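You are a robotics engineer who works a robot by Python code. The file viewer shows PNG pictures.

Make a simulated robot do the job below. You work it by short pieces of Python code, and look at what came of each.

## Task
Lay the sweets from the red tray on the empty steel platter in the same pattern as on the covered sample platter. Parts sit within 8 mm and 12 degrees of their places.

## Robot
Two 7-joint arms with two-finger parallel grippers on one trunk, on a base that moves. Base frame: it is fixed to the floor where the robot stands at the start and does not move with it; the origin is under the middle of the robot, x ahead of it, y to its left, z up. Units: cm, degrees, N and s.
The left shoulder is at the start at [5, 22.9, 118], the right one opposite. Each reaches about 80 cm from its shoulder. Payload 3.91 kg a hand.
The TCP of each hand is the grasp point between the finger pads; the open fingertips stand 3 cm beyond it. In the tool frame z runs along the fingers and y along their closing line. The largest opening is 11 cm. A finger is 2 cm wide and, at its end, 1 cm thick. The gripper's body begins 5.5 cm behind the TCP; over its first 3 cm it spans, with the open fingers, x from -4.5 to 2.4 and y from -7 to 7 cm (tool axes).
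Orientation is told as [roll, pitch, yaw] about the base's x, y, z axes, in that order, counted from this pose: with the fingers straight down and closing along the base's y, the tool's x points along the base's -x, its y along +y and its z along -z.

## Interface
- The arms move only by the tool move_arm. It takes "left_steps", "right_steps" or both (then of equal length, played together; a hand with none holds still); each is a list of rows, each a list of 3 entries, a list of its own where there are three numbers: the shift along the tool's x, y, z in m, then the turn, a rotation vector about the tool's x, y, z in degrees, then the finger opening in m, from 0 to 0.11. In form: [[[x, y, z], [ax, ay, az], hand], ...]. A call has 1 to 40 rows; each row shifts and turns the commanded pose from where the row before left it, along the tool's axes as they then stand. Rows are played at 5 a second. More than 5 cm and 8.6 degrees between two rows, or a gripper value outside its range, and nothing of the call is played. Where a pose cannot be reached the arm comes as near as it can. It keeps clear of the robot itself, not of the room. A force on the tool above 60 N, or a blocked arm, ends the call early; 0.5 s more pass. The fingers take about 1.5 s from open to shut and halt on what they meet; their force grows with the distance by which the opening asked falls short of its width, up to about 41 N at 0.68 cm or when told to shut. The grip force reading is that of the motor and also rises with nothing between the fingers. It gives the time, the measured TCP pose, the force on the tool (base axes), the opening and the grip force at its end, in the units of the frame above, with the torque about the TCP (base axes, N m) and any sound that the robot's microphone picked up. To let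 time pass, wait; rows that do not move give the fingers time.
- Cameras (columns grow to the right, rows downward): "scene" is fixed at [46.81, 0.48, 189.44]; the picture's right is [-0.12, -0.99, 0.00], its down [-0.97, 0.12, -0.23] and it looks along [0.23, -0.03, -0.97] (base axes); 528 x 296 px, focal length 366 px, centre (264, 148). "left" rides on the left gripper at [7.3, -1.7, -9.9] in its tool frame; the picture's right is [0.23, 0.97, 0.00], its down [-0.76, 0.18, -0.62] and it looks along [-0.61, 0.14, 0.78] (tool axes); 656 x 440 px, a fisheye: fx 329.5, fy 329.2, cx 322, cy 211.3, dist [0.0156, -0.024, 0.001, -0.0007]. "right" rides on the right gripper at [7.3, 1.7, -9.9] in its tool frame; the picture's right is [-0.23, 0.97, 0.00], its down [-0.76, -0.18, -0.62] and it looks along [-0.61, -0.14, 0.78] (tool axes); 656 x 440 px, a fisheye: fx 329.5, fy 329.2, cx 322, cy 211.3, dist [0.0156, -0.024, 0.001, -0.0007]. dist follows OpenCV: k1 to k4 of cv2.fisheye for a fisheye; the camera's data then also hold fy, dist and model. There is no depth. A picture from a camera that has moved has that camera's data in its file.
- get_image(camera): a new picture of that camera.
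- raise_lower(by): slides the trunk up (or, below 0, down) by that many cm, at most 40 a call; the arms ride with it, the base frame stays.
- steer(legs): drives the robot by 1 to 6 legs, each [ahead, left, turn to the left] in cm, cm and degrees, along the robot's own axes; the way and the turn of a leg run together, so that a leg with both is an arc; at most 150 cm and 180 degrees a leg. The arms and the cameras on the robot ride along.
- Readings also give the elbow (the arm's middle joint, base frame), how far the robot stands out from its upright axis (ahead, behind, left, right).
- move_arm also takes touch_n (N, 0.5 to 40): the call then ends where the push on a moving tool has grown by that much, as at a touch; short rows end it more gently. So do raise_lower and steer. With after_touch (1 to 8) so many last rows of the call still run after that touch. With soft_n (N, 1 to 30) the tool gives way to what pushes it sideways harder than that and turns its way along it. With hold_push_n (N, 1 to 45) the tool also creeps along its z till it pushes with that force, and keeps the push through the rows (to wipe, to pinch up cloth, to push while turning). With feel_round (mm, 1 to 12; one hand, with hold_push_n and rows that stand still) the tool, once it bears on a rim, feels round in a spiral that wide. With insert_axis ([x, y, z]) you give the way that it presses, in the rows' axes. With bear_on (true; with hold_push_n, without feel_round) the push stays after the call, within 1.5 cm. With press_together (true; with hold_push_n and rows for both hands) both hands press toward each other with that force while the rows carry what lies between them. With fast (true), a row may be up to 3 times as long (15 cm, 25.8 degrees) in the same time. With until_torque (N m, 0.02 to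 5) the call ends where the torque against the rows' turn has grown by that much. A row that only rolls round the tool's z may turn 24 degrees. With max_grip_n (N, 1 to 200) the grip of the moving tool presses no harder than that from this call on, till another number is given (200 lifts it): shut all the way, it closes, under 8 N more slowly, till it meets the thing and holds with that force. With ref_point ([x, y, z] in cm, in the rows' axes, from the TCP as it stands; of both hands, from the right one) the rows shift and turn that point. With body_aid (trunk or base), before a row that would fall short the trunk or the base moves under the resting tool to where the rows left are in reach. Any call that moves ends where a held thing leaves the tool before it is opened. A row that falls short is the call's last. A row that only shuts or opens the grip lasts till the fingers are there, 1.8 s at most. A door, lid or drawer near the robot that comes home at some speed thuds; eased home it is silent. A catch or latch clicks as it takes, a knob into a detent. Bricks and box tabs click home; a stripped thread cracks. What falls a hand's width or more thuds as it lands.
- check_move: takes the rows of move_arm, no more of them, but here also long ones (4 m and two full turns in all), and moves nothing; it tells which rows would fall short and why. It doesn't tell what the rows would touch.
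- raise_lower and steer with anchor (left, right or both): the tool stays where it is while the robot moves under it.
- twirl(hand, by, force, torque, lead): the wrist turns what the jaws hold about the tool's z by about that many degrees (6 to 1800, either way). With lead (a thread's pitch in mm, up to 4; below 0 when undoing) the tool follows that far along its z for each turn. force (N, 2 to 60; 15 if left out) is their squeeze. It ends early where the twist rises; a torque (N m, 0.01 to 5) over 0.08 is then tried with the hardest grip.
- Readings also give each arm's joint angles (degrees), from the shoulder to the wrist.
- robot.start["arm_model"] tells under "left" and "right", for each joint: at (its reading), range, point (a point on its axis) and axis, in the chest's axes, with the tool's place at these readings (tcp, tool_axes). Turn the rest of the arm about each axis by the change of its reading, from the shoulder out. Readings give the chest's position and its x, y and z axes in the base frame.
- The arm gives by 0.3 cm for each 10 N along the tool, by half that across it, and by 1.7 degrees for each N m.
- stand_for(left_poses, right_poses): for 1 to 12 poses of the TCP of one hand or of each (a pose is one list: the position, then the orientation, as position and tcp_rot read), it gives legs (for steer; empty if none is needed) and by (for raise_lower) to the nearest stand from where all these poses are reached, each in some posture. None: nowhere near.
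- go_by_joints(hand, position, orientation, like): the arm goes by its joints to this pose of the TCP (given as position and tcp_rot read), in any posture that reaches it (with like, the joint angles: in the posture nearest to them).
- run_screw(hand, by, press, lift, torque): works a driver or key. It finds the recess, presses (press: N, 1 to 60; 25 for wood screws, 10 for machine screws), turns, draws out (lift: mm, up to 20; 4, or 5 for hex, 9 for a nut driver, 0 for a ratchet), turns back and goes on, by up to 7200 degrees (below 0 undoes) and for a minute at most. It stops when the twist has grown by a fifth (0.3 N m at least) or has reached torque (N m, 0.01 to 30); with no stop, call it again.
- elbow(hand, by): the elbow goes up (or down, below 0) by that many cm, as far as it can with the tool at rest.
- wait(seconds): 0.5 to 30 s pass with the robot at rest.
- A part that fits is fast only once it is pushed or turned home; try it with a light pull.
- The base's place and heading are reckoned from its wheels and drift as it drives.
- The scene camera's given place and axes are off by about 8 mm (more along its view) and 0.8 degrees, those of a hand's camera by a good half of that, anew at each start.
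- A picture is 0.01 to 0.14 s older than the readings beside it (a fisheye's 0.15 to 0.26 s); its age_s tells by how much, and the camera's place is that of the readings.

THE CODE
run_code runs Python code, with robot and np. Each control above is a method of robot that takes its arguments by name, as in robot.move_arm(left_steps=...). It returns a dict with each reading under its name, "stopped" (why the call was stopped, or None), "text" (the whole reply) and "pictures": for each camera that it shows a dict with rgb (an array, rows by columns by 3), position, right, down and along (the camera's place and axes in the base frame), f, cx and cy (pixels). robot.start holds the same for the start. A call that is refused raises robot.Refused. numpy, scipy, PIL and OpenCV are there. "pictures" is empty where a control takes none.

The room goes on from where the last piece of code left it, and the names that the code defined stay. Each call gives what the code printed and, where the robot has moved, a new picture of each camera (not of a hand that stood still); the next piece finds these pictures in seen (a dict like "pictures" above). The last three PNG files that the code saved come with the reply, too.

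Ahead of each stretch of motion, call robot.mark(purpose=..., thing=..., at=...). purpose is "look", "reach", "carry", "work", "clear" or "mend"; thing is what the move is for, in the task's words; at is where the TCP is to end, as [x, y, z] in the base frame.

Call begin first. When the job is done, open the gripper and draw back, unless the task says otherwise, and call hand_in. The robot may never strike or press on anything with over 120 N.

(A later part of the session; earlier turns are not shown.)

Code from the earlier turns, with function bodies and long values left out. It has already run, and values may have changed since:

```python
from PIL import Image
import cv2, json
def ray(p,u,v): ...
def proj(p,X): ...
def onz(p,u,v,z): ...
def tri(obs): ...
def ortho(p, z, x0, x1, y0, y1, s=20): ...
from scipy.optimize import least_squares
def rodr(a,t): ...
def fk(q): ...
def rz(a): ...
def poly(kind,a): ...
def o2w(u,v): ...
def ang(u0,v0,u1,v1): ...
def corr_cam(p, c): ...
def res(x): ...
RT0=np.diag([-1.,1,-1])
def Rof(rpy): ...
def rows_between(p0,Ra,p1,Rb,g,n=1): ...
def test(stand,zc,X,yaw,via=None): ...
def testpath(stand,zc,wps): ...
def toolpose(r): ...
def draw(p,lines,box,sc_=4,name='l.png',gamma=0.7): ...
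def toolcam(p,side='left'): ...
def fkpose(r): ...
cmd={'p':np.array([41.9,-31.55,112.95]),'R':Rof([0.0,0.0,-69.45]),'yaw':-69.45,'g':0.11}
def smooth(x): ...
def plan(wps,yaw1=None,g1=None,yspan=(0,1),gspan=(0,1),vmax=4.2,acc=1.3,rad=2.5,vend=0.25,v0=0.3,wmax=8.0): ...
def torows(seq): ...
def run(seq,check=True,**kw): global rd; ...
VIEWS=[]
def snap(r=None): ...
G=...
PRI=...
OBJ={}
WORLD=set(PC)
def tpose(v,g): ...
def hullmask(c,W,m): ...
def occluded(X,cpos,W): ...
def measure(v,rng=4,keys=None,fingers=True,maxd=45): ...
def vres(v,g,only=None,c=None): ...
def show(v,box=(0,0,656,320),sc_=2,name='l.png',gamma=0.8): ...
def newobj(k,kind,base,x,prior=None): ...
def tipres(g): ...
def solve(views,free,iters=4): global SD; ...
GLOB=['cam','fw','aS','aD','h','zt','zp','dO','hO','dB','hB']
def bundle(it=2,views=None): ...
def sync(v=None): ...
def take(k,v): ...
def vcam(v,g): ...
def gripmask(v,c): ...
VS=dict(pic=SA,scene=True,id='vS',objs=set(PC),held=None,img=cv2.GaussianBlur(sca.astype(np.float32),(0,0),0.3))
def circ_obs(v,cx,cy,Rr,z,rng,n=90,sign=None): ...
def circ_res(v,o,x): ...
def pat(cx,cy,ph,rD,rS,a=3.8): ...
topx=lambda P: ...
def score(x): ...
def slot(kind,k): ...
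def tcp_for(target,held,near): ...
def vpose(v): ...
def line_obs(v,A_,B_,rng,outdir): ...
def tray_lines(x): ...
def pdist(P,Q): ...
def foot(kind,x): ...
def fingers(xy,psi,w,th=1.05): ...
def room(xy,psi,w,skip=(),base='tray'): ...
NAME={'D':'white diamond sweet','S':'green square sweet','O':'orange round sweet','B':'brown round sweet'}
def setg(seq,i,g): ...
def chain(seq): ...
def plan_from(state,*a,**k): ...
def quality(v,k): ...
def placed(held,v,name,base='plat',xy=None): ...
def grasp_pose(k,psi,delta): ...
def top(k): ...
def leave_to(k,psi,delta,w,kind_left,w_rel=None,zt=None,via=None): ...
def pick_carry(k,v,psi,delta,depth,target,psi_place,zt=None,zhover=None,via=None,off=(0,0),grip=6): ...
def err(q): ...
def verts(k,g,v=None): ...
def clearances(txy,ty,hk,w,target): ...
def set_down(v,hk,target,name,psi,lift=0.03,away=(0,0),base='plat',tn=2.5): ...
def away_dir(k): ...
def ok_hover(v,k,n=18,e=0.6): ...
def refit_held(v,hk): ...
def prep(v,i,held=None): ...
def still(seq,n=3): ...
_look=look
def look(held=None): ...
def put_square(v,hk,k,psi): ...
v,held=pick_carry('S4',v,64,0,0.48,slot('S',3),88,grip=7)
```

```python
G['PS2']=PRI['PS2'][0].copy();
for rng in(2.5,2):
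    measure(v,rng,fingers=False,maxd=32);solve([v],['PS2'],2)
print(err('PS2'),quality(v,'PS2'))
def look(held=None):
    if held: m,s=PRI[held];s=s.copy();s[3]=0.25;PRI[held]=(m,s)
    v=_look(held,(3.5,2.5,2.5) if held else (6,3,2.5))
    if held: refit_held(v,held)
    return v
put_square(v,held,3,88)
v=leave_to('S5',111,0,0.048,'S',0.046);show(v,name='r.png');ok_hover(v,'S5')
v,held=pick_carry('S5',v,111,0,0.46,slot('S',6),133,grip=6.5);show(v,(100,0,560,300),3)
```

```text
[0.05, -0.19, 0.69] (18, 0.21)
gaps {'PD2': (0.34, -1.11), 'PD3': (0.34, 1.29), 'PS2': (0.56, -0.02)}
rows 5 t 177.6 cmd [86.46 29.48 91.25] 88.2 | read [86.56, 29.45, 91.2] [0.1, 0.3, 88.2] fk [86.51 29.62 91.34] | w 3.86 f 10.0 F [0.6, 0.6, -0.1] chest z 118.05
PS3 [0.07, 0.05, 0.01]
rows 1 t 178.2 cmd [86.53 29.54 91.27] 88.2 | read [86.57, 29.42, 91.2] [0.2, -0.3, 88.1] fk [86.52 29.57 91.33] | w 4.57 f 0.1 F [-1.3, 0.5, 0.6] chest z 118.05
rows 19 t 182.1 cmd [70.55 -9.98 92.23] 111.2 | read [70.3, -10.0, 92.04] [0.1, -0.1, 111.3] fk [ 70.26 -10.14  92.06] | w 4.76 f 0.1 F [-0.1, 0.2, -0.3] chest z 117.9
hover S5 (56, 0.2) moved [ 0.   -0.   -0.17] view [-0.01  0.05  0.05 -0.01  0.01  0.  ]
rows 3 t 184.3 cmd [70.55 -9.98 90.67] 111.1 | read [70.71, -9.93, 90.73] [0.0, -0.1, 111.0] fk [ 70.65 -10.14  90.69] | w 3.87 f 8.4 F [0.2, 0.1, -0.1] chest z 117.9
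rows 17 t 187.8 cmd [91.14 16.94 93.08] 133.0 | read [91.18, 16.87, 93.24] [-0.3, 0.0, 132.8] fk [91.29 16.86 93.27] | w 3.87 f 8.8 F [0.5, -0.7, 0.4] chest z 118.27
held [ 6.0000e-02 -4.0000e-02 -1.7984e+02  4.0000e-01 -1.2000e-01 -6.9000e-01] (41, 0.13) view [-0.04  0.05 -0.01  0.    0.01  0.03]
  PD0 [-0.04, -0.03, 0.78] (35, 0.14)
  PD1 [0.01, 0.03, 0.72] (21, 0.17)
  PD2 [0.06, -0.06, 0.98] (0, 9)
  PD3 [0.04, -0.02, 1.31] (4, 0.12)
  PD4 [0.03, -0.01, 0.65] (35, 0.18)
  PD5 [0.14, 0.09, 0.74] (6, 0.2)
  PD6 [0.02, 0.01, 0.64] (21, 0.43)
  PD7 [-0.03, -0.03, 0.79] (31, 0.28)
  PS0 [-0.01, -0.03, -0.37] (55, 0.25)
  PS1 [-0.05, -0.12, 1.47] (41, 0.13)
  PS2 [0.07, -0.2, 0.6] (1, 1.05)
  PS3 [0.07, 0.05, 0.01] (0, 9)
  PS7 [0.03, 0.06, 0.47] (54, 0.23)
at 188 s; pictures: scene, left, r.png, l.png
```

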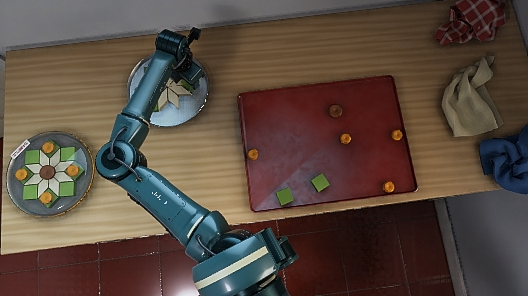

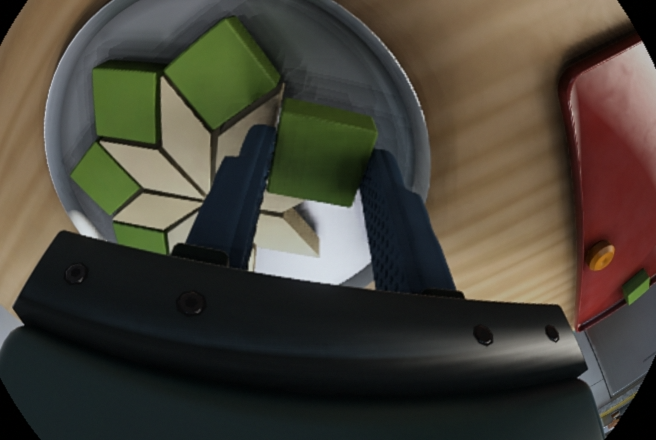

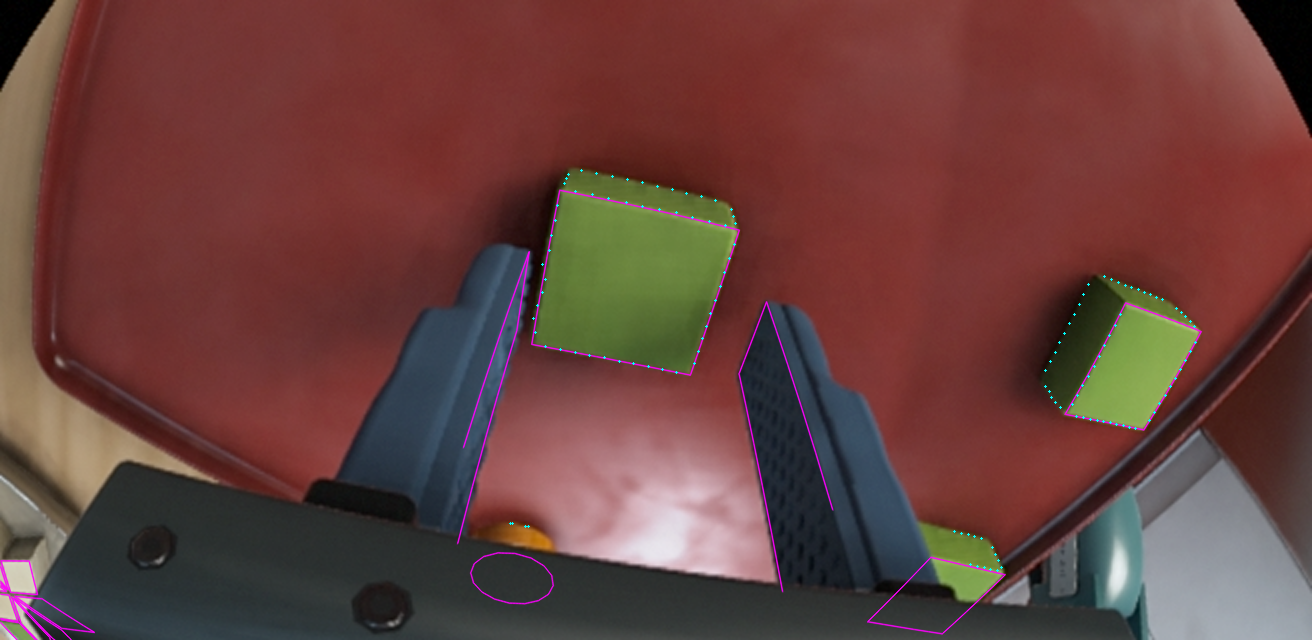

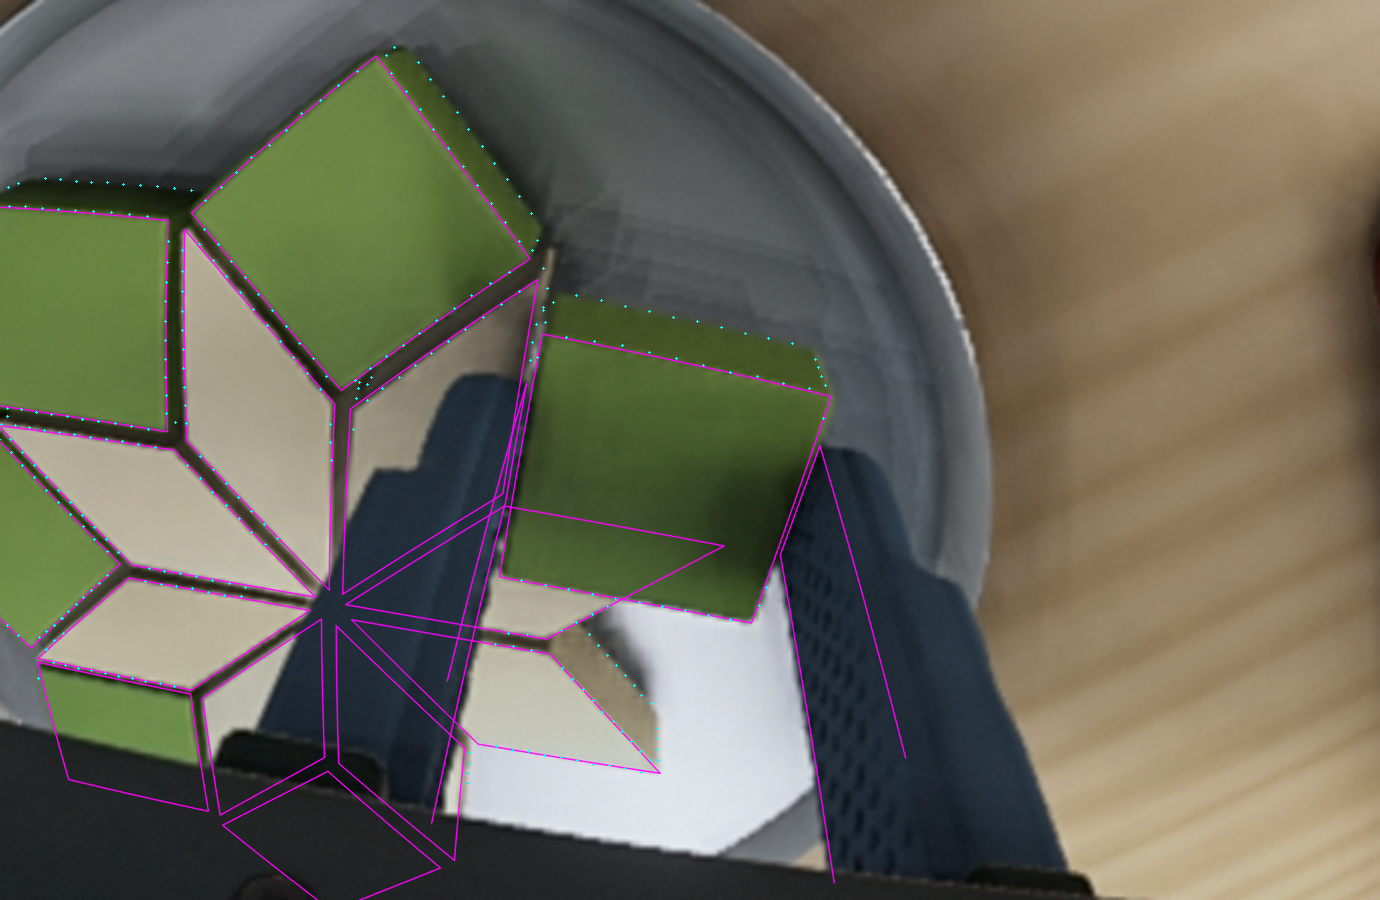

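```python
G['PS2']=np.r_[slot('S',2)[:2]+[-0.08,-0.03],G['PS2'][2]]
for u in VIEWS: u['obs'].pop('PS2',None)
for u in (VIEWS[-3],v):
    if u['held']: measure(u,2,fingers=False,maxd=32)
solve([VIEWS[-3],v],['PS2'],2);print(err('PS2'),quality(VIEWS[-3],'PS2'))
put_square(v,held,6,133)
v=leave_to('S6',115,0,0.048,'S',0.046);show(v,name='r.png');ok_hover(v,'S6')
v,held=pick_carry('S6',v,115,0,0.48,slot('S',5),88,grip=6.5);show(v,(100,0,560,300),3)
```

```text
[-0.1, -0.03, 0.94] (25, 0.13)
gaps {'PD5': (0.26, 1.22), 'PD6': (0.35, -1.08), 'PS7': (0.56, 0.11)}
rows 5 t 189.2 cmd [91.15 16.87 91.25] 132.8 | read [91.11, 16.92, 91.32] [0.1, -0.3, 133.3] fk [91.24 16.93 91.26] | w 3.87 f 9.5 F [0.3, -0.3, -0.4] chest z 118.27
PS6 [0.01, 0.06, 0.45]
rows 1 t 189.8 cmd [91.18 16.92 91.29] 133.3 | read [91.1, 16.94, 91.32] [0.1, 0.4, 133.1] fk [91.21 16.94 91.3 ] | w 4.55 f 0.0 F [-0.6, 0.1, -0.8] chest z 118.27
rows 20 t 193.9 cmd [ 57.27 -16.79  92.23] 115.2 | read [57.09, -16.71, 92.27] [-0.1, 0.4, 115.0] fk [ 57.18 -16.64  92.23] | w 4.77 f 0.0 F [0.1, -0.1, -0.4] chest z 118.3
hover S6 (55, 0.35) moved [ 0.   -0.01 -0.04] view [-0.03  0.05  0.   -0.04  0.01  0.01]
rows 4 t 195.7 cmd [ 57.27 -16.79  90.65] 115.1 | read [57.28, -16.79, 90.63] [0.1, -0.3, 114.9] fk [ 57.4  -16.8   90.68] | w 3.86 f 5.2 F [0.8, -0.8, -0.3] chest z 118.3
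rows 20 t 199.8 cmd [86.11 19.24 93.06] 88.0 | read [86.19, 19.2, 93.09] [0.2, -0.1, 87.9] fk [86.17 19.19 93.22] | w 3.87 f 5.5 F [-0.9, -1.0, 0.0] chest z 118.19
held [-1.0000e-02  1.0000e-02 -1.8016e+02  5.2000e-01 -1.1000e-01  8.0000e-01] (40, 0.27) view [ 0.04  0.   -0.06 -0.06  0.01  0.02]
  PD0 [-0.04, -0.02, 0.78] (22, 0.14)
  PD1 [0.01, 0.03, 0.72] (0, 9)
  PD2 [0.06, -0.07, 0.98] (2, 2.19)
  PD3 [0.04, -0.02, 1.28] (35, 0.19)
  PD4 [0.03, -0.01, 0.64] (7, 0.17)
  PD5 [0.14, 0.09, 0.71] (21, 0.26)
  PD6 [0.01, 0.0, 0.59] (31, 0.27)
  PD7 [-0.02, -0.03, 0.79] (36, 0.2)
  PS0 [-0.02, -0.03, -0.25] (40, 0.16)
  PS1 [-0.05, -0.12, 1.49] (10, 0.05)
  PS2 [-0.1, -0.03, 0.94] (0, 9)
  PS3 [0.01, -0.03, 0.29] (13, 0.08)
  PS6 [-0.03, -0.01, 0.43] (54, 0.19)
  PS7 [0.02, 0.06, 0.27] (55, 0.17)
at 200 s; pictures: scene, left, r.png, l.png
```

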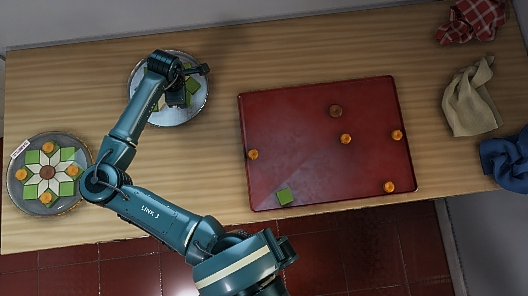

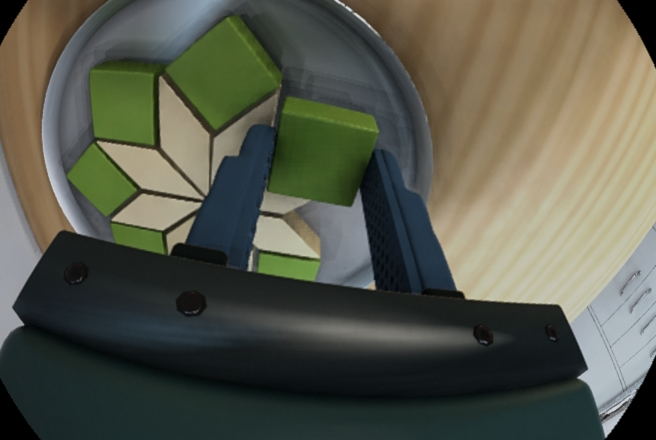

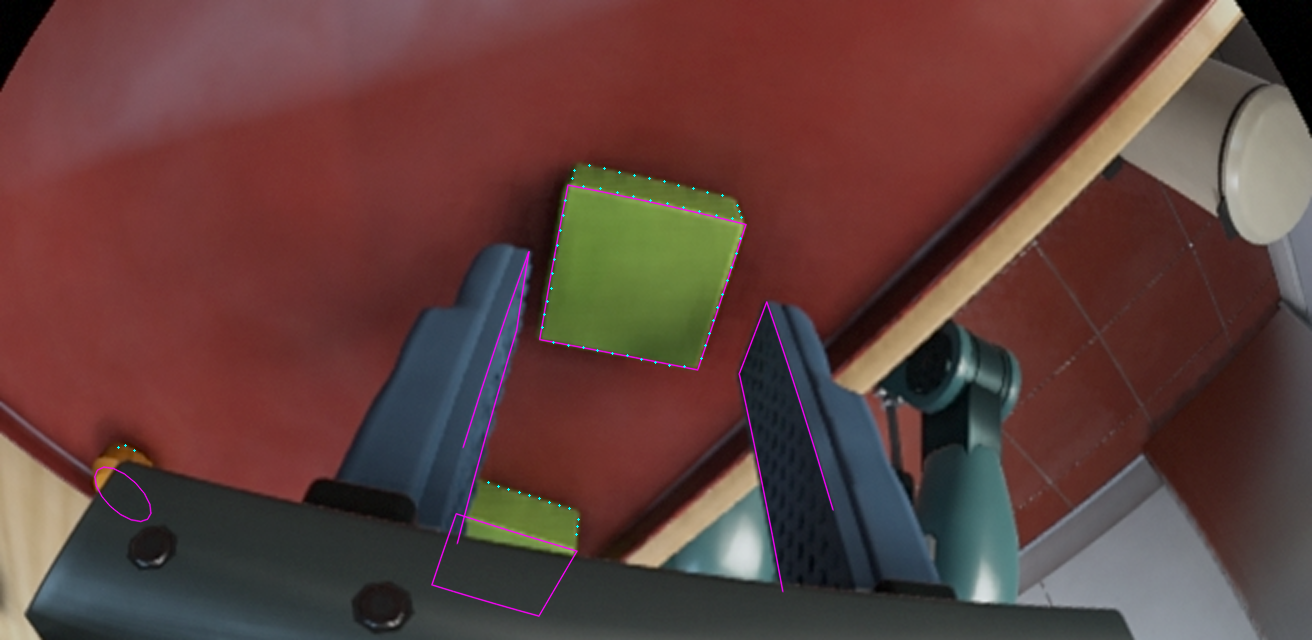

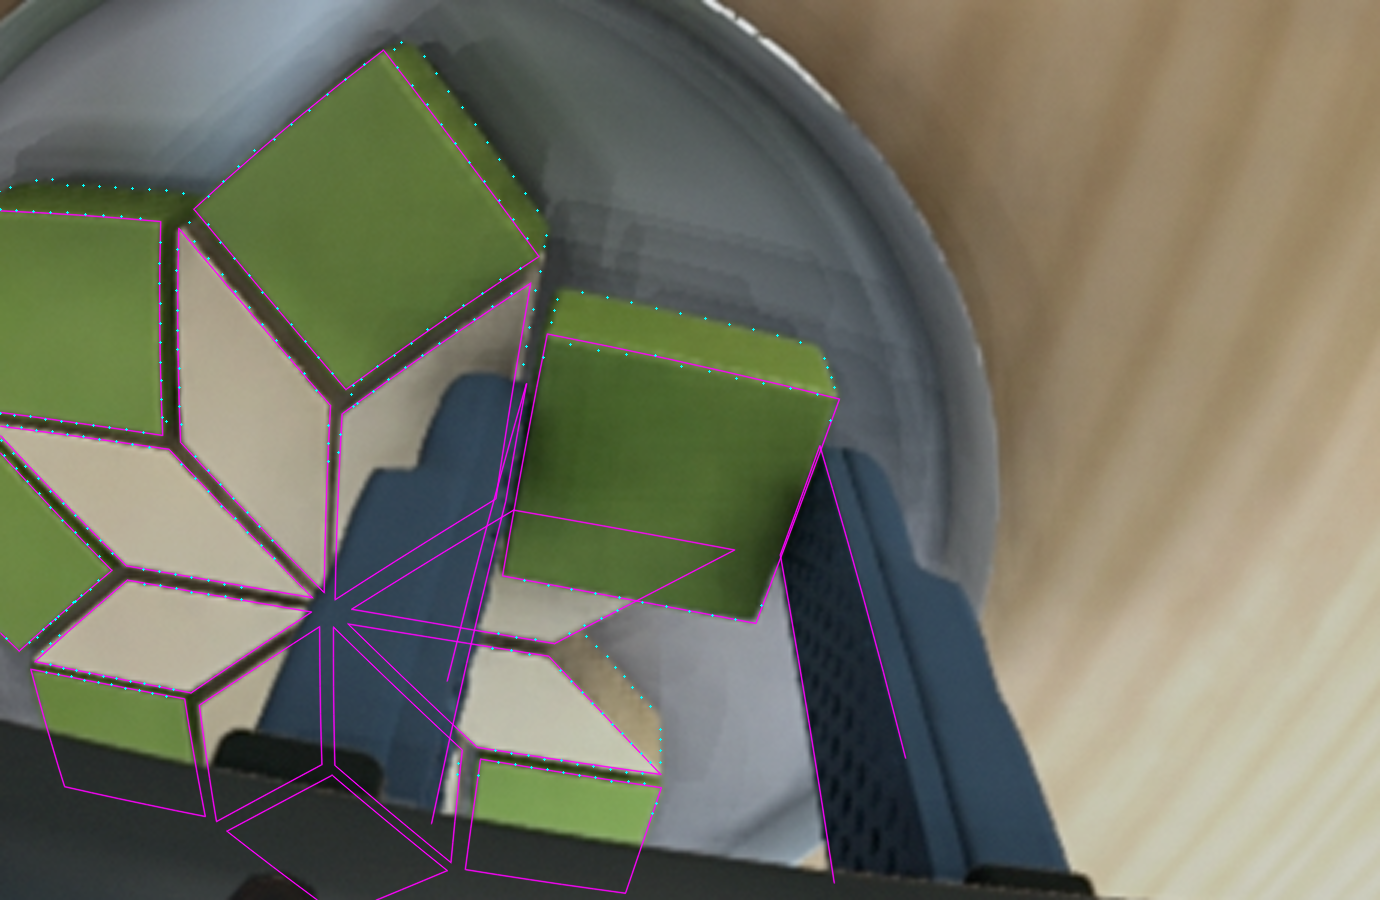

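```python
put_square(v,held,5,88)
def rings(kind,x,prof):
    r0,rm,rt,h=prof;t=np.arange(32)*np.pi/16;C=np.c_[np.cos(t),np.sin(t)]
    return np.vstack([np.c_[C*r+x[:2],np.full(32,x[2]+z)] for r,z in((r0,0),(rm,0.25*h),(rm,0.72*h),(rt,h))])
DIRS=np.c_[np.cos(np.arange(24)*np.pi/12),np.sin(np.arange(24)*np.pi/12)]
def blob(v,uv,kind,R_=70):
    im=v['img'];r,g,b=im[...,0],im[...,1],im[...,2]
    if kind=='O': m=(g>0.42*r)&(b<0.42*g+2)&(r>1.15*g)&(r>35)
    else: m=(g>0.47*r)&(g<0.75*r)&(b<0.85*g)&(r>25)
    m=cv2.morphologyEx(m.astype(np.uint8),cv2.MORPH_OPEN,np.ones((3,3),np.uint8));n,lab=cv2.connectedComponents(m)
    u0,v0=np.round(uv).astype(int)
    if not(3<u0<652 and 3<v0<436): return None
    l=lab[max(v0-6,0):v0+7,max(u0-6,0):u0+7];l=l[l>0]
    if not len(l): return None
    yy,xx=np.nonzero(lab==np.bincount(l).argmax());return np.c_[xx,yy].astype(float)
def sup_obs(v,x,kind,prof):
    c=vcam(v,G);W=rings(kind,x,prof);u=proj(c,W)
    if (W.mean(0)-c['position'])@c['along']<4 or np.linalg.norm(W.mean(0)-c['position'])>30: return None
    P=blob(v,u.mean(0),kind)
    if P is None: return None
    gm=cv2.dilate(gripmask(v,c),np.ones((3,3),np.uint8));S_=P@DIRS.T;i=S_.argmax(0);s=S_.max(0)+0.5;M=u@DIRS.T;q=u[M.argmax(0)]
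    ok=np.array([4<a<651 and 3<b<436 and gm[int(b),int(a)]==0 for a,b in q])&(np.abs(s-M.max(0))<9)
    return (c,np.where(ok)[0],s[ok]) if ok.sum()>=8 else None
def sup_res(o,x,kind,prof): return (proj(o[0],rings(kind,x,prof))@DIRS[o[1]].T).max(0)-o[2]
PROF={'O':np.array([1.5,1.6,1.35,1.3]),'B':np.array([1.9,2.0,1.75,1.3])}
TV=[u for u in VIEWS if u['p'][1]<5];zt_=G['zt'][0]
for kind,ks in(('O',['O0','O1','O2','O3']),('B',['B0'])):
    ob=[(i,o) for i,k in enumerate(ks) for u in TV for o in [sup_obs(u,[*G[k][:2],zt_],kind,PROF[kind])] if o]
    s=least_squares(lambda x:np.r_[np.concatenate([sup_res(o,[*x[4+2*i:6+2*i],zt_],kind,x[:4]) for i,o in ob]),(x[:4]-PROF[kind])/.2],np.r_[PROF[kind],np.concatenate([G[k][:2] for k in ks])],loss='cauchy',f_scale=.7)
    print(kind,len(ob),s.x.round(2),np.median(np.abs(s.fun)).round(2),[G[k][:2].round(2).tolist() for k in ks]);PROF[kind]=s.x[:4]
    for i,k in enumerate(ks): G[k][:2]=s.x[4+2*i:6+2*i]
ims=[]
for u,k,bx in((VIEWS[8],'O1',(150,25,260,135)),(VIEWS[15],'B0',(130,20,240,130)),(VIEWS[12],'O3',(260,170,370,280))):
    W=rings(k[0],[*G[k][:2],zt_],PROF[k[0]]);ims.append(draw(vcam(u,G),[W[:32],W[64:96],W[96:]],bx,4,None,0.6))
Image.fromarray(np.hstack(ims)).save('r.png')
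xy,y=grasp_pose('S7',104,0);p=cmd['p']
seq=plan([[p[0],p[1],95],[62,-3,95],[*xy,93.5],[*xy,90.65]],yaw1=y,g1=0.048);print(robot.check_move(left_steps=torows([(a,b,0.0) for a,b,c in seq]))['text'])
```

```text
gaps {'PD4': (0.28, 1.19), 'PD5': (0.47, -1.01), 'PS6': (0.5, 0.09)}
rows 5 t 201.1 cmd [86.12 19.25 91.25] 88.2 | read [86.08, 19.37, 91.3] [-0.2, 0.0, 87.9] fk [86.05 19.38 91.41] | w 3.87 f 5.1 F [0.9, 1.0, 0.0] chest z 118.19
PS5 [-0.05, 0.13, -0.19]
O 18 [  1.39   1.64   1.27   1.48  67.91   1.23  69.22 -26.16  68.44 -41.42
  53.7  -36.05] 0.48 [[67.83, 1.18], [69.15, -26.24], [68.35, -41.46], [53.71, -36.18]]
B 7 [  1.84   2.06   1.59   1.53  77.99 -24.71] 0.62 [[77.85, -24.78]]
left hand would fall short: row 12, 13, 14 (row 12: joint 4 at its end (1 is at the shoulder); short by 3.6 cm and 1.0 degrees; the last pose is in reach with the trunk moved by 10.0 cm; with body_aid the robot looks for a place from which the rows are in reach)
at 201 s; pictures: scene, left, r.png
```

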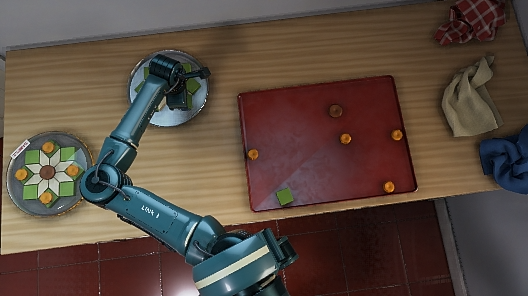

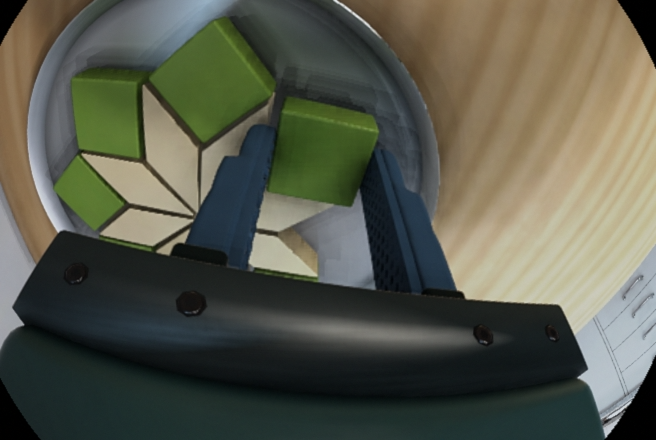

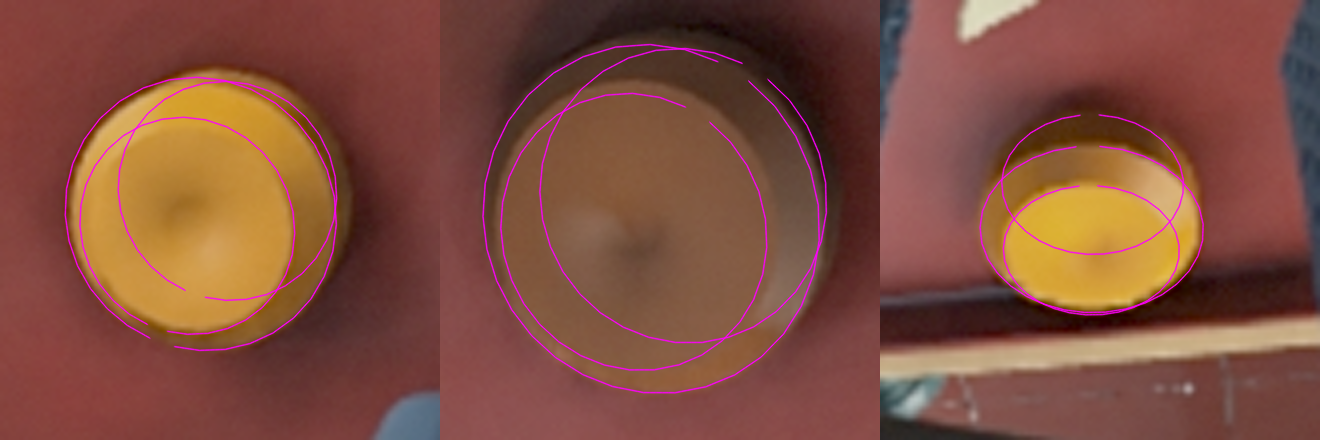

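```python
G['dO']=np.array([3.28]);G['hO']=np.array([1.48]);G['dB']=np.array([4.1]);G['hB']=np.array([1.5])
GLOB=[k for k in GLOB if k not in('dO','hO','dB','hB')]
for u in VIEWS+[VS]:
    for k in list(u['obs']):
        if k in OBJ and OBJ[k]['kind'] in 'OB': u['obs'].pop(k)
_measure=measure
def measure(v,rng=4,keys=None,fingers=True,maxd=45):
    ks=[k for k in (keys or list(v['objs'])+([v['held']] if v['held'] else [])) if OBJ[k]['kind'] in 'SD']
    if not ks: v['obs']={};return
    _measure(v,rng,ks,fingers,maxd)
def fit_round(v,k):
    kind=OBJ[k]['kind'];prof=PROF[kind]
    if OBJ[k]['base']=='hand':
        p,Rm=tpose(v,G);M=Rm@RT0;f=lambda a:p+M@[a[0],a[1],G[k][3]-3-prof[3]];sg=np.array([.5,.06]);m=np.array([G[k][0],0])
    else:
        zb=verts(k,G)[-1,2];f=lambda a:np.r_[a,zb];sg=np.array([.6,.6]);m=G[k][:2].copy()
    a=G[k][:2].copy();q=(0,9)
    for it in range(2):
        o=sup_obs(v,f(a),kind,prof)
        if o is None: break
        s=least_squares(lambda a:np.r_[sup_res(o,f(a),kind,prof),(a-m)/sg],a,loss='cauchy',f_scale=1.0);a=s.x;q=(len(o[1]),round(float(np.median(np.abs(s.fun[:-2]))),2))
    G[k][:2]=a;v.setdefault('rq',{})[k]=q
_quality=quality
def quality(v,k): return v.get('rq',{}).get(k,(0,9)) if OBJ[k]['kind'] in 'OB' else _quality(v,k)
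def look(held=None):
    rnd=held and OBJ[held]['kind'] in 'OB'
    if held and not rnd: m,s=PRI[held];s=s.copy();s[3]=0.25;PRI[held]=(m,s)
    v=snap();prep(v,len(VIEWS)-1,held)
    for rng in ((3.5,2.5,2.5) if held else (6,3,2.5)):
        measure(v,rng,fingers=False,maxd=32);ks=list(v['obs'])
        if ks:
            vs=[u for u in VIEWS[:-1]+[VS] if set(u['obs'])&set(ks)];solve(vs+[v],ks+[u['id'] for u in vs]+[v['id']],2)
    if held and not rnd: refit_held(v,held)
    if rnd: fit_round(v,held)
    for k in WORLD:
        if OBJ[k]['kind'] in 'OB' and np.linalg.norm(G[k][:2]-v['p'][:2])<(2 if k[0]!='P' else 16): fit_round(v,k)
    return v
for k,ps in(('O0',90),('O2',90),('O3',180),('O1',90),('B0',90)): print(k,room(G[k][:2],ps,4.4 if k[0]=='O' else 5.2,[k]))
v=leave_to('O0',90,0,0.044,'S',0.046);show(v,name='r.png')
```

```text
O0 ((np.float64(9.33), 'S7'), 1.36)
O2 ((np.float64(10.47), 'O3'), 1.79)
O3 ((np.float64(12.28), 'O2'), 1.42)
O1 ((np.float64(3.49), 'B0'), 14.41)
B0 ((np.float64(3.46), 'O1'), 5.25)
rows 1 t 201.7 cmd [86.06 19.37 91.36] 88.0 | read [86.08, 19.36, 91.3] [-0.2, 0.0, 87.9] fk [86.07 19.31 91.43] | w 4.58 f 0.0 F [0.1, -0.7, -0.3] chest z 118.19
rows 15 t 204.8 cmd [67.91  1.23 92.  ] 90.0 | read [67.89, 1.02, 91.92] [0.0, 0.0, 89.9] fk [67.91  0.95 91.96] | w 4.33 f 0.1 F [-0.2, 0.1, 0.4] chest z 117.98
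hover O0 (24, 0.39) moved [0.02 0.01 0.  ] view [-0.01  0.04 -0.01  0.01  0.01 -0.03]
at 205 s; pictures: scene, left, r.png
```

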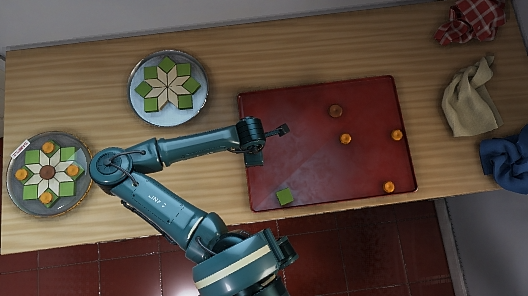

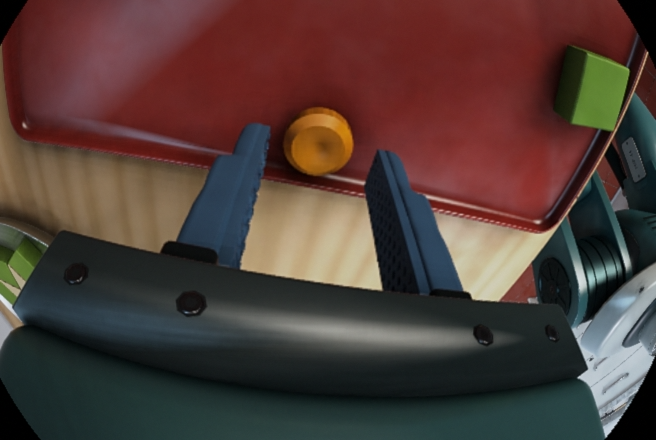

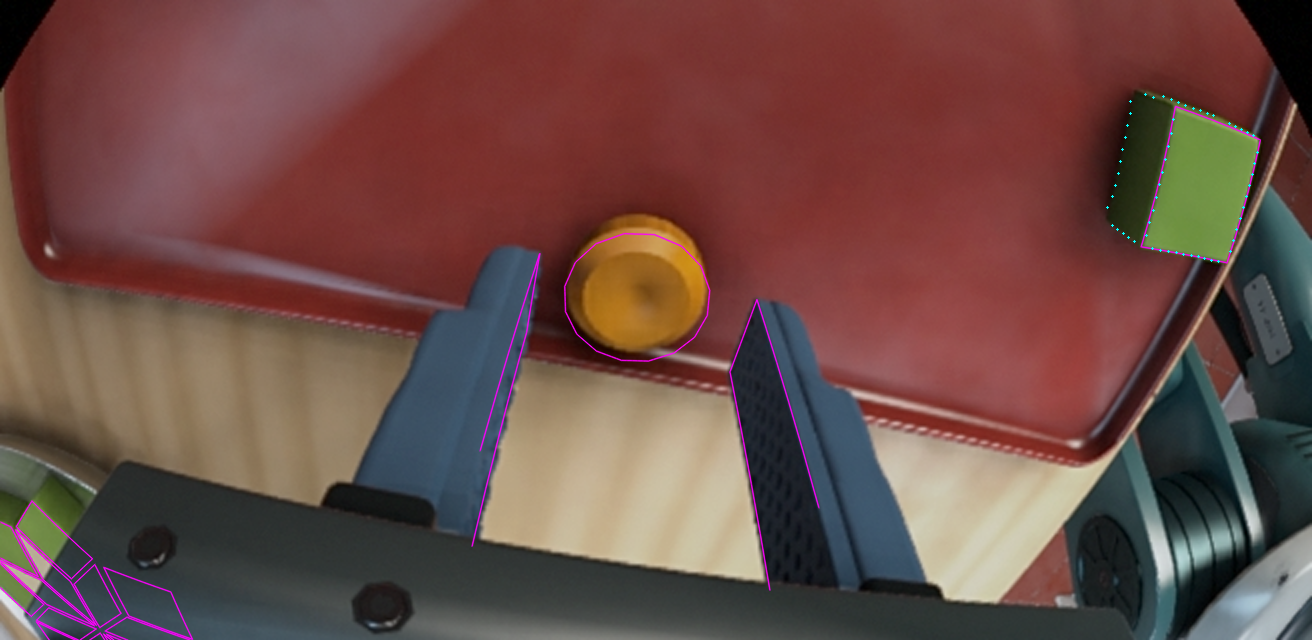

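```python
def otarget(k): return np.r_[(slot('S',k)[:2]+G['PS%d'%k][:2])/2,0]
v,held=pick_carry('O0',v,90,0,1.15,otarget(0),110,grip=6);show(v,(100,0,560,300),3)
```

```text
rows 4 t 207.0 cmd [67.93  1.24 89.75] 90.0 | read [67.9, 1.22, 89.77] [0.0, 0.0, 90.4] fk [67.92  1.32 89.77] | w 3.13 f 4.1 F [0.9, -0.1, -0.4] chest z 118.11
rows 19 t 210.9 cmd [98.6  23.89 92.39] 110.0 | read [98.61, 24.18, 92.47] [0.2, -0.2, 110.2] fk [98.65 24.16 92.53] | w 3.13 f 3.7 F [0.6, 0.0, -0.2] chest z 118.16
held [-0.08 -0.02  0.    1.15  0.    0.  ] (14, 0.37) view [-0.02 -0.02 -0.04  0.   -0.    0.09]
  PD0 [-0.04, -0.03, 0.78] (4, 0.17)
  PD1 [0.01, 0.03, 0.72] (17, 0.21)
  PD2 [0.06, -0.07, 0.98] (0, 9)
  PD3 [0.04, -0.02, 1.23] (21, 0.25)
  PD4 [0.03, -0.01, 0.64] (33, 0.25)
  PD5 [0.14, 0.09, 0.68] (40, 0.19)
  PD6 [0.0, -0.0, 0.63] (42, 0.39)
  PD7 [-0.02, -0.03, 1.22] (22, 0.61)
  PS0 [-0.01, -0.03, -0.19] (29, 0.48)
  PS1 [-0.05, -0.12, 1.41] (25, 0.19)
  PS2 [-0.09, -0.04, 1.02] (7, 0.35)
  PS3 [0.01, -0.03, 0.29] (0, 9)
  PS5 [0.06, 0.03, 0.32] (40, 0.17)
  PS6 [-0.04, 0.01, 0.39] (53, 0.24)
  PS7 [0.02, 0.06, 0.36] (51, 0.3)
at 211 s; pictures: scene, left, l.png
```

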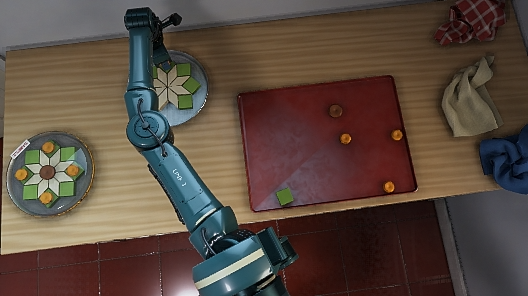

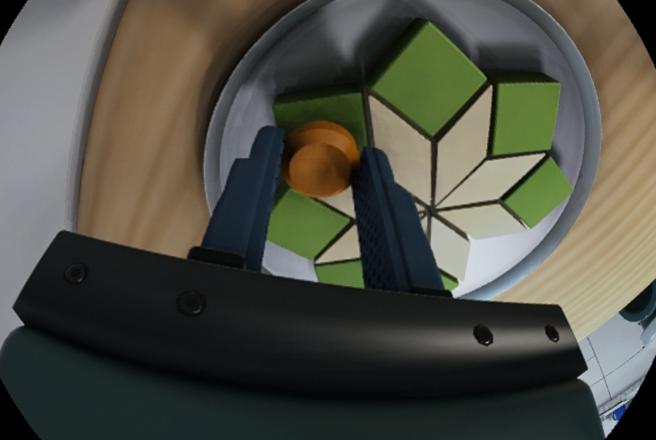

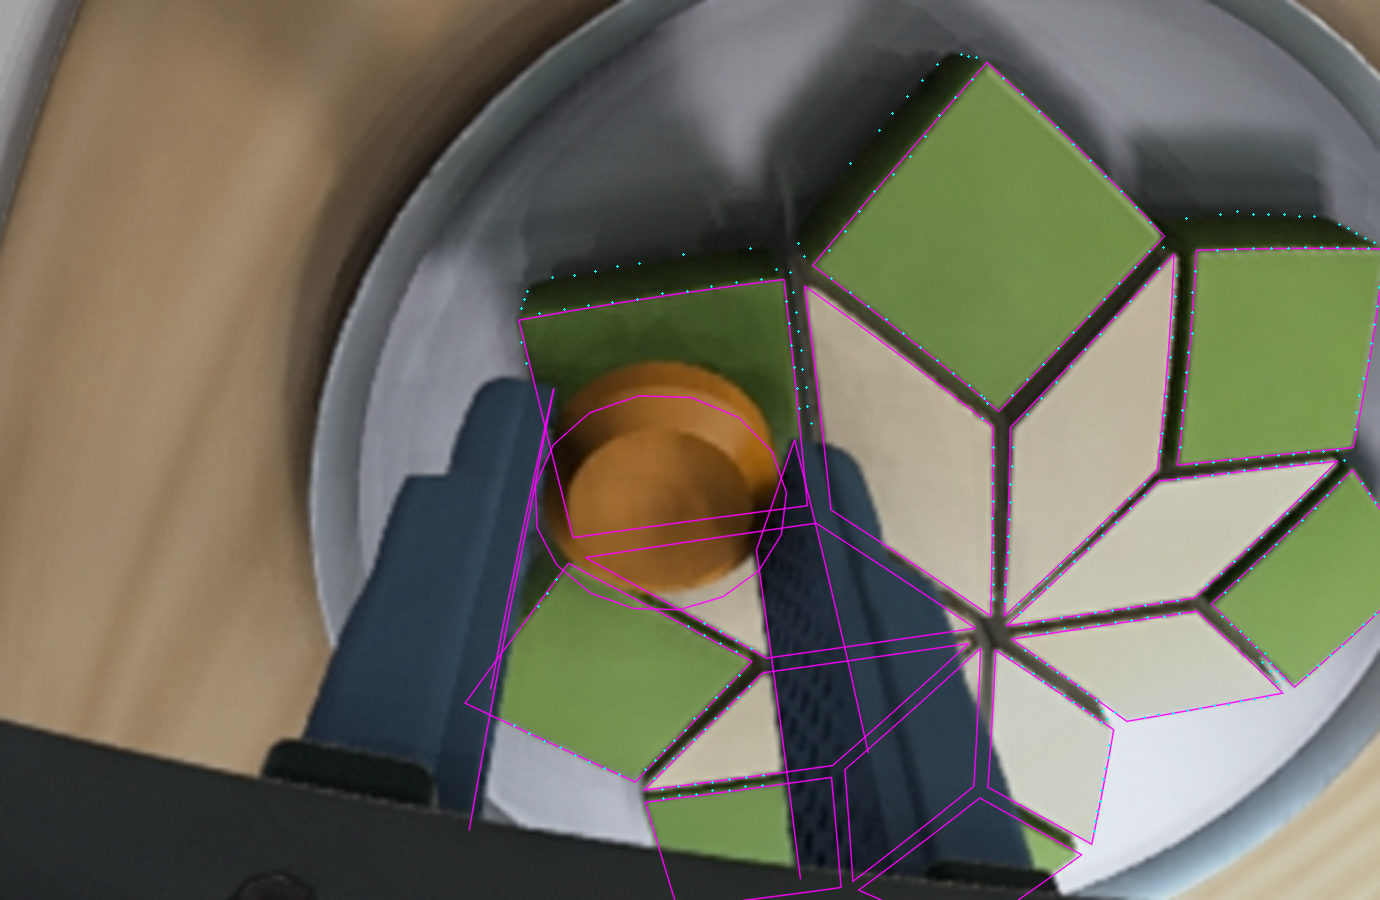

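```python
set_down(v,held,otarget(0),'PO0',110,lift=0.0,base='top',tn=1.8)
p=cmd['p'].copy()
robot.mark(purpose='clear',thing=NAME['O'],at=[p[0],p[1],p[2]+8.5])
run([(p,cmd['yaw'],0.043)],check=False)
rd=robot.raise_lower(by=8.5);print(rd['text'][:250],rd['chest position']);sync()
v=look();print([(q,err(q)) for q in sorted(WORLD) if q[0]=='P'],quality(v,'PO0'));show(v,(100,0,560,300),3)
```

```text
gaps 
rows 3 t 212.4 cmd [98.55 23.97 91.46] 110.0 | read [98.38, 23.88, 91.47] [-0.3, 0.2, 109.9] fk [98.51 24.03 91.51] | w 3.13 f 3.7 F [0.6, -0.4, -0.4] chest z 118.16
STOPPED stopped in row 3 (left hand): the force on the tool changed by as much as was asked; the commanded pose now lies on the row's line, as far along as the tool got
PO0 [-0.11, -0.03]
rows 1 t 213.1 cmd [98.45 23.96 91.49] 110.0 | read [98.41, 23.87, 91.48] [0.3, -0.1, 110.1] fk [98.52 24.01 91.52] | w 4.32 f 0.1 F [0.1, -0.5, -0.1] chest z 118.16
clock: 214.8
left_position: [98.45, 23.94, 100.01]
left_tcp_rot: [0.3, 0.0, 110.1]
left_ft_force: [-0.3, 0.6, 1.5]
left_torque: [-0.02, 0.02, 0.02]
left_grip_width: 4.32
left_finger_force: 0.2
left_joint angles: [108.4, 104.1, -118.1, 34.5, -84.0, 80 [19.16, 3.2, 126.4]
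[('PD0', [-0.03, -0.03, 0.75]), ('PD1', [0.02, 0.03, 0.71]), ('PD2', [0.06, -0.07, 0.99]), ('PD3', [0.05, -0.02, 1.22]), ('PD4', [0.04, -0.02, 0.6]), ('PD5', [0.14, 0.08, 0.65]), ('PD6', [0.01, -0.01, 0.56]), ('PD7', [-0.03, -0.03, 1.21]), ('PO0', [-0.07, -0.0]), ('PS0', [-0.01, -0.03, -0.2]), ('PS1', [-0.04, -0.12, 1.37]), ('PS2', [-0.05, -0.05, 0.85]), ('PS3', [0.01, -0.03, 0.29]), ('PS5', [0.06, 0.02, 0.45]), ('PS6', [-0.03, 0.01, 0.42]), ('PS7', [0.02, 0.06, 0.36])] (24, 0.34)
at 215 s; pictures: scene, right, left, l.png
```

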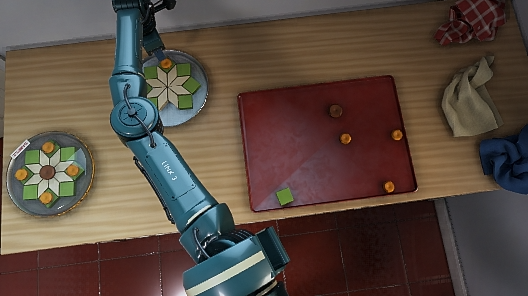

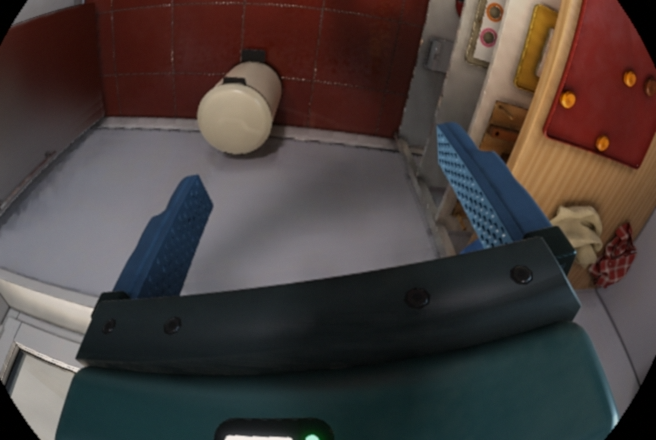

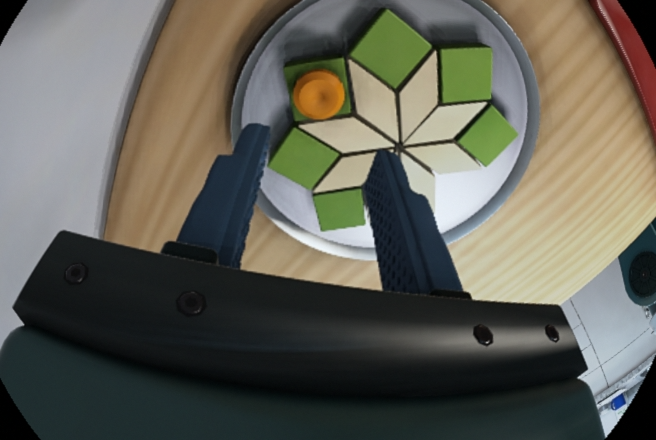

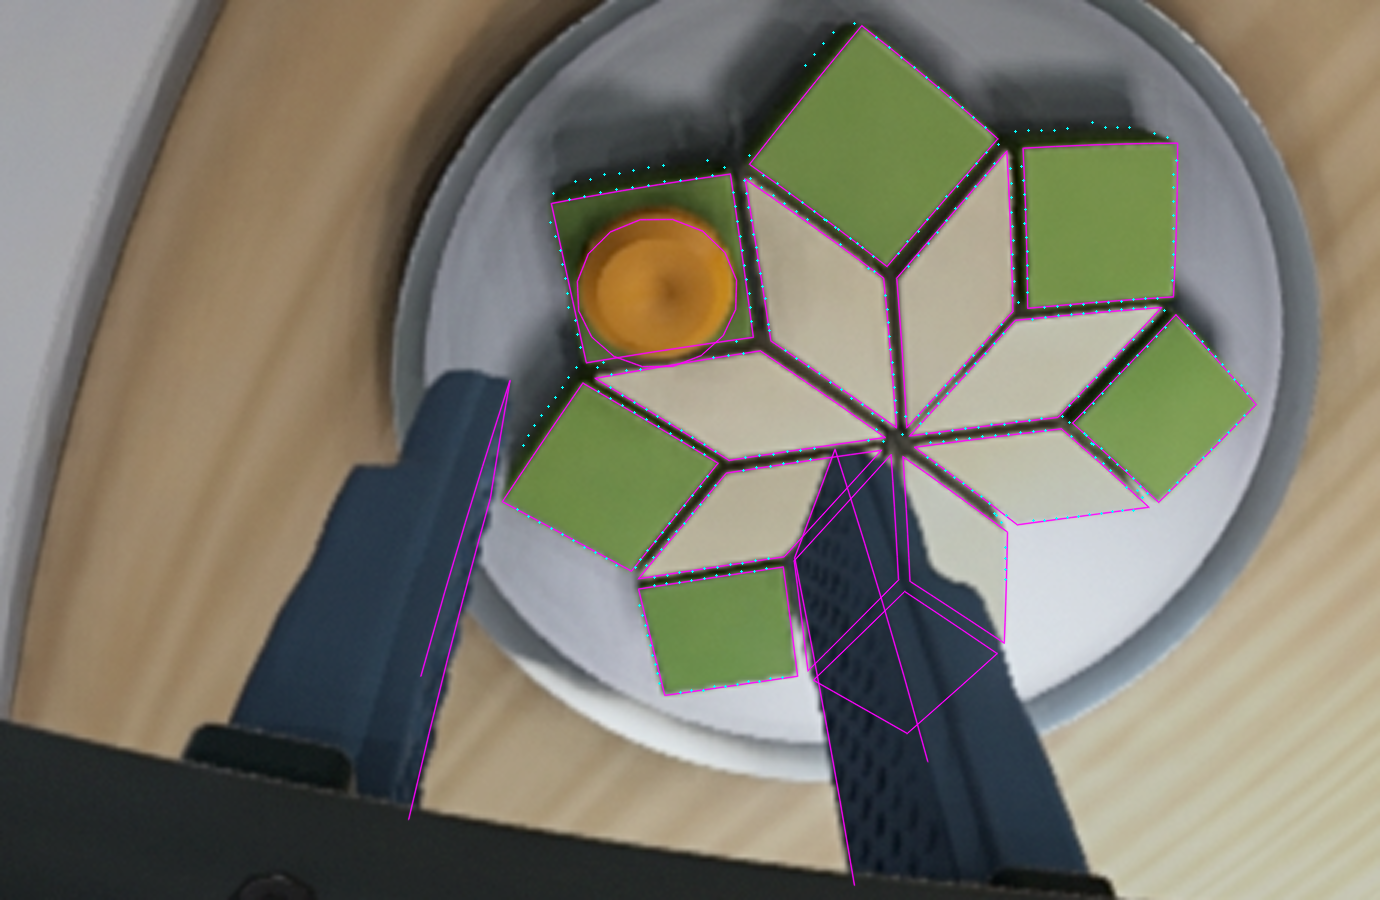

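```python
sync(v);xy,y=grasp_pose('S7',104,0);zh=top('S7')+4.1;p=cmd['p']
seq=plan([[*xy,93.8],[*xy,zh]],yaw1=y,yspan=(0,0.999),rad=2.5,v0=0.6,vend=0.35);seq=still(setg(seq,3,0.048))
s2=plan_from(chain(seq),[[*xy,90.6],[*xy,93.6],[*slot('S',4)[:2],95.2],[*slot('S',4)[:2],91.2]],yaw1=133,vmax=8,acc=6,wmax=20)
print(len(seq),len(s2),robot.check_move(left_steps=torows(seq[1::2]+s2))['text'])
```

```text
20 9 every row is in reach
at 215 s; pictures: scene
```

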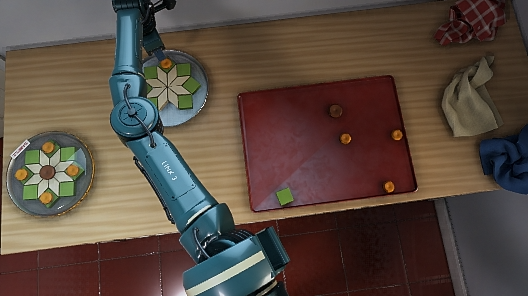

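```python
robot.mark(purpose='reach',thing=NAME['S'],at=[*xy,90.65])
run(seq);old=G['S7'].copy();v=look();print(quality(v,'S7'),(G['S7']-old).round(2),G[v['id']].round(2));show(v,name='r.png');ok_hover(v,'S7')
v,held=pick_carry('S7',v,104,0,0.48,slot('S',4),133,zt=92.9,grip=6.5);show(v,(100,0,560,300),3)
```

```text
rows 20 t 218.8 cmd [54.66 -6.3  92.23] 104.1 | read [54.61, -6.27, 92.06] [-0.1, 0.1, 104.2] fk [54.74 -6.27 91.91] | w 4.83 f 0.0 F [-0.3, -0.6, -0.1] chest z 126.34
(56, 0.3) [ 0.   -0.    0.15] [-0.03  0.02  0.08 -0.    0.01 -0.01]
rows 3 t 221.1 cmd [54.66 -6.31 90.65] 104.2 | read [54.69, -6.46, 90.68] [0.3, 0.1, 104.2] fk [54.74 -6.29 90.67] | w 3.86 f 7.9 F [0.0, 0.0, 0.9] chest z 126.6
rows 18 t 224.8 cmd [84.17 24.41 93.06] 133.0 | read [84.28, 24.23, 93.07] [0.0, -0.2, 132.9] fk [84.38 24.21 93.11] | w 3.86 f 8.2 F [1.0, -0.4, 0.1] chest z 126.55
held [ 4.0000e-02 -3.0000e-02 -1.7985e+02  4.7000e-01 -1.0000e-01 -1.2000e-01] (41, 0.13) view [ 0.04  0.02 -0.04  0.01 -0.03 -0.04]
  PD0 [-0.04, -0.03, 0.67] (12, 0.61)
  PD1 [0.02, 0.03, 0.72] (58, 0.34)
  PD2 [0.06, -0.06, 1.03] (44, 0.33)
  PD3 [0.05, -0.02, 1.21] (33, 0.25)
  PD4 [0.05, -0.02, 0.44] (55, 0.37)
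  PD5 [0.14, 0.08, 0.65] (16, 0.16)
  PD6 [0.01, -0.01, 0.54] (2, 0.63)
  PD7 [-0.03, -0.03, 1.21] (0, 9)
  PO0 [-0.07, -0.0] (0, 9)
  PS0 [-0.01, -0.03, -0.2] (0, 9)
  PS1 [-0.05, -0.12, 1.42] (23, 0.35)
  PS2 [-0.06, -0.06, 0.92] (43, 0.11)
  PS3 [0.05, 0.02, -0.42] (25, 0.32)
  PS5 [0.05, 0.02, 0.46] (35, 0.4)
  PS6 [-0.03, 0.01, 0.42] (0, 9)
  PS7 [0.02, 0.06, 0.36] (0, 9)
at 225 s; pictures: scene, left, r.png, l.png
```

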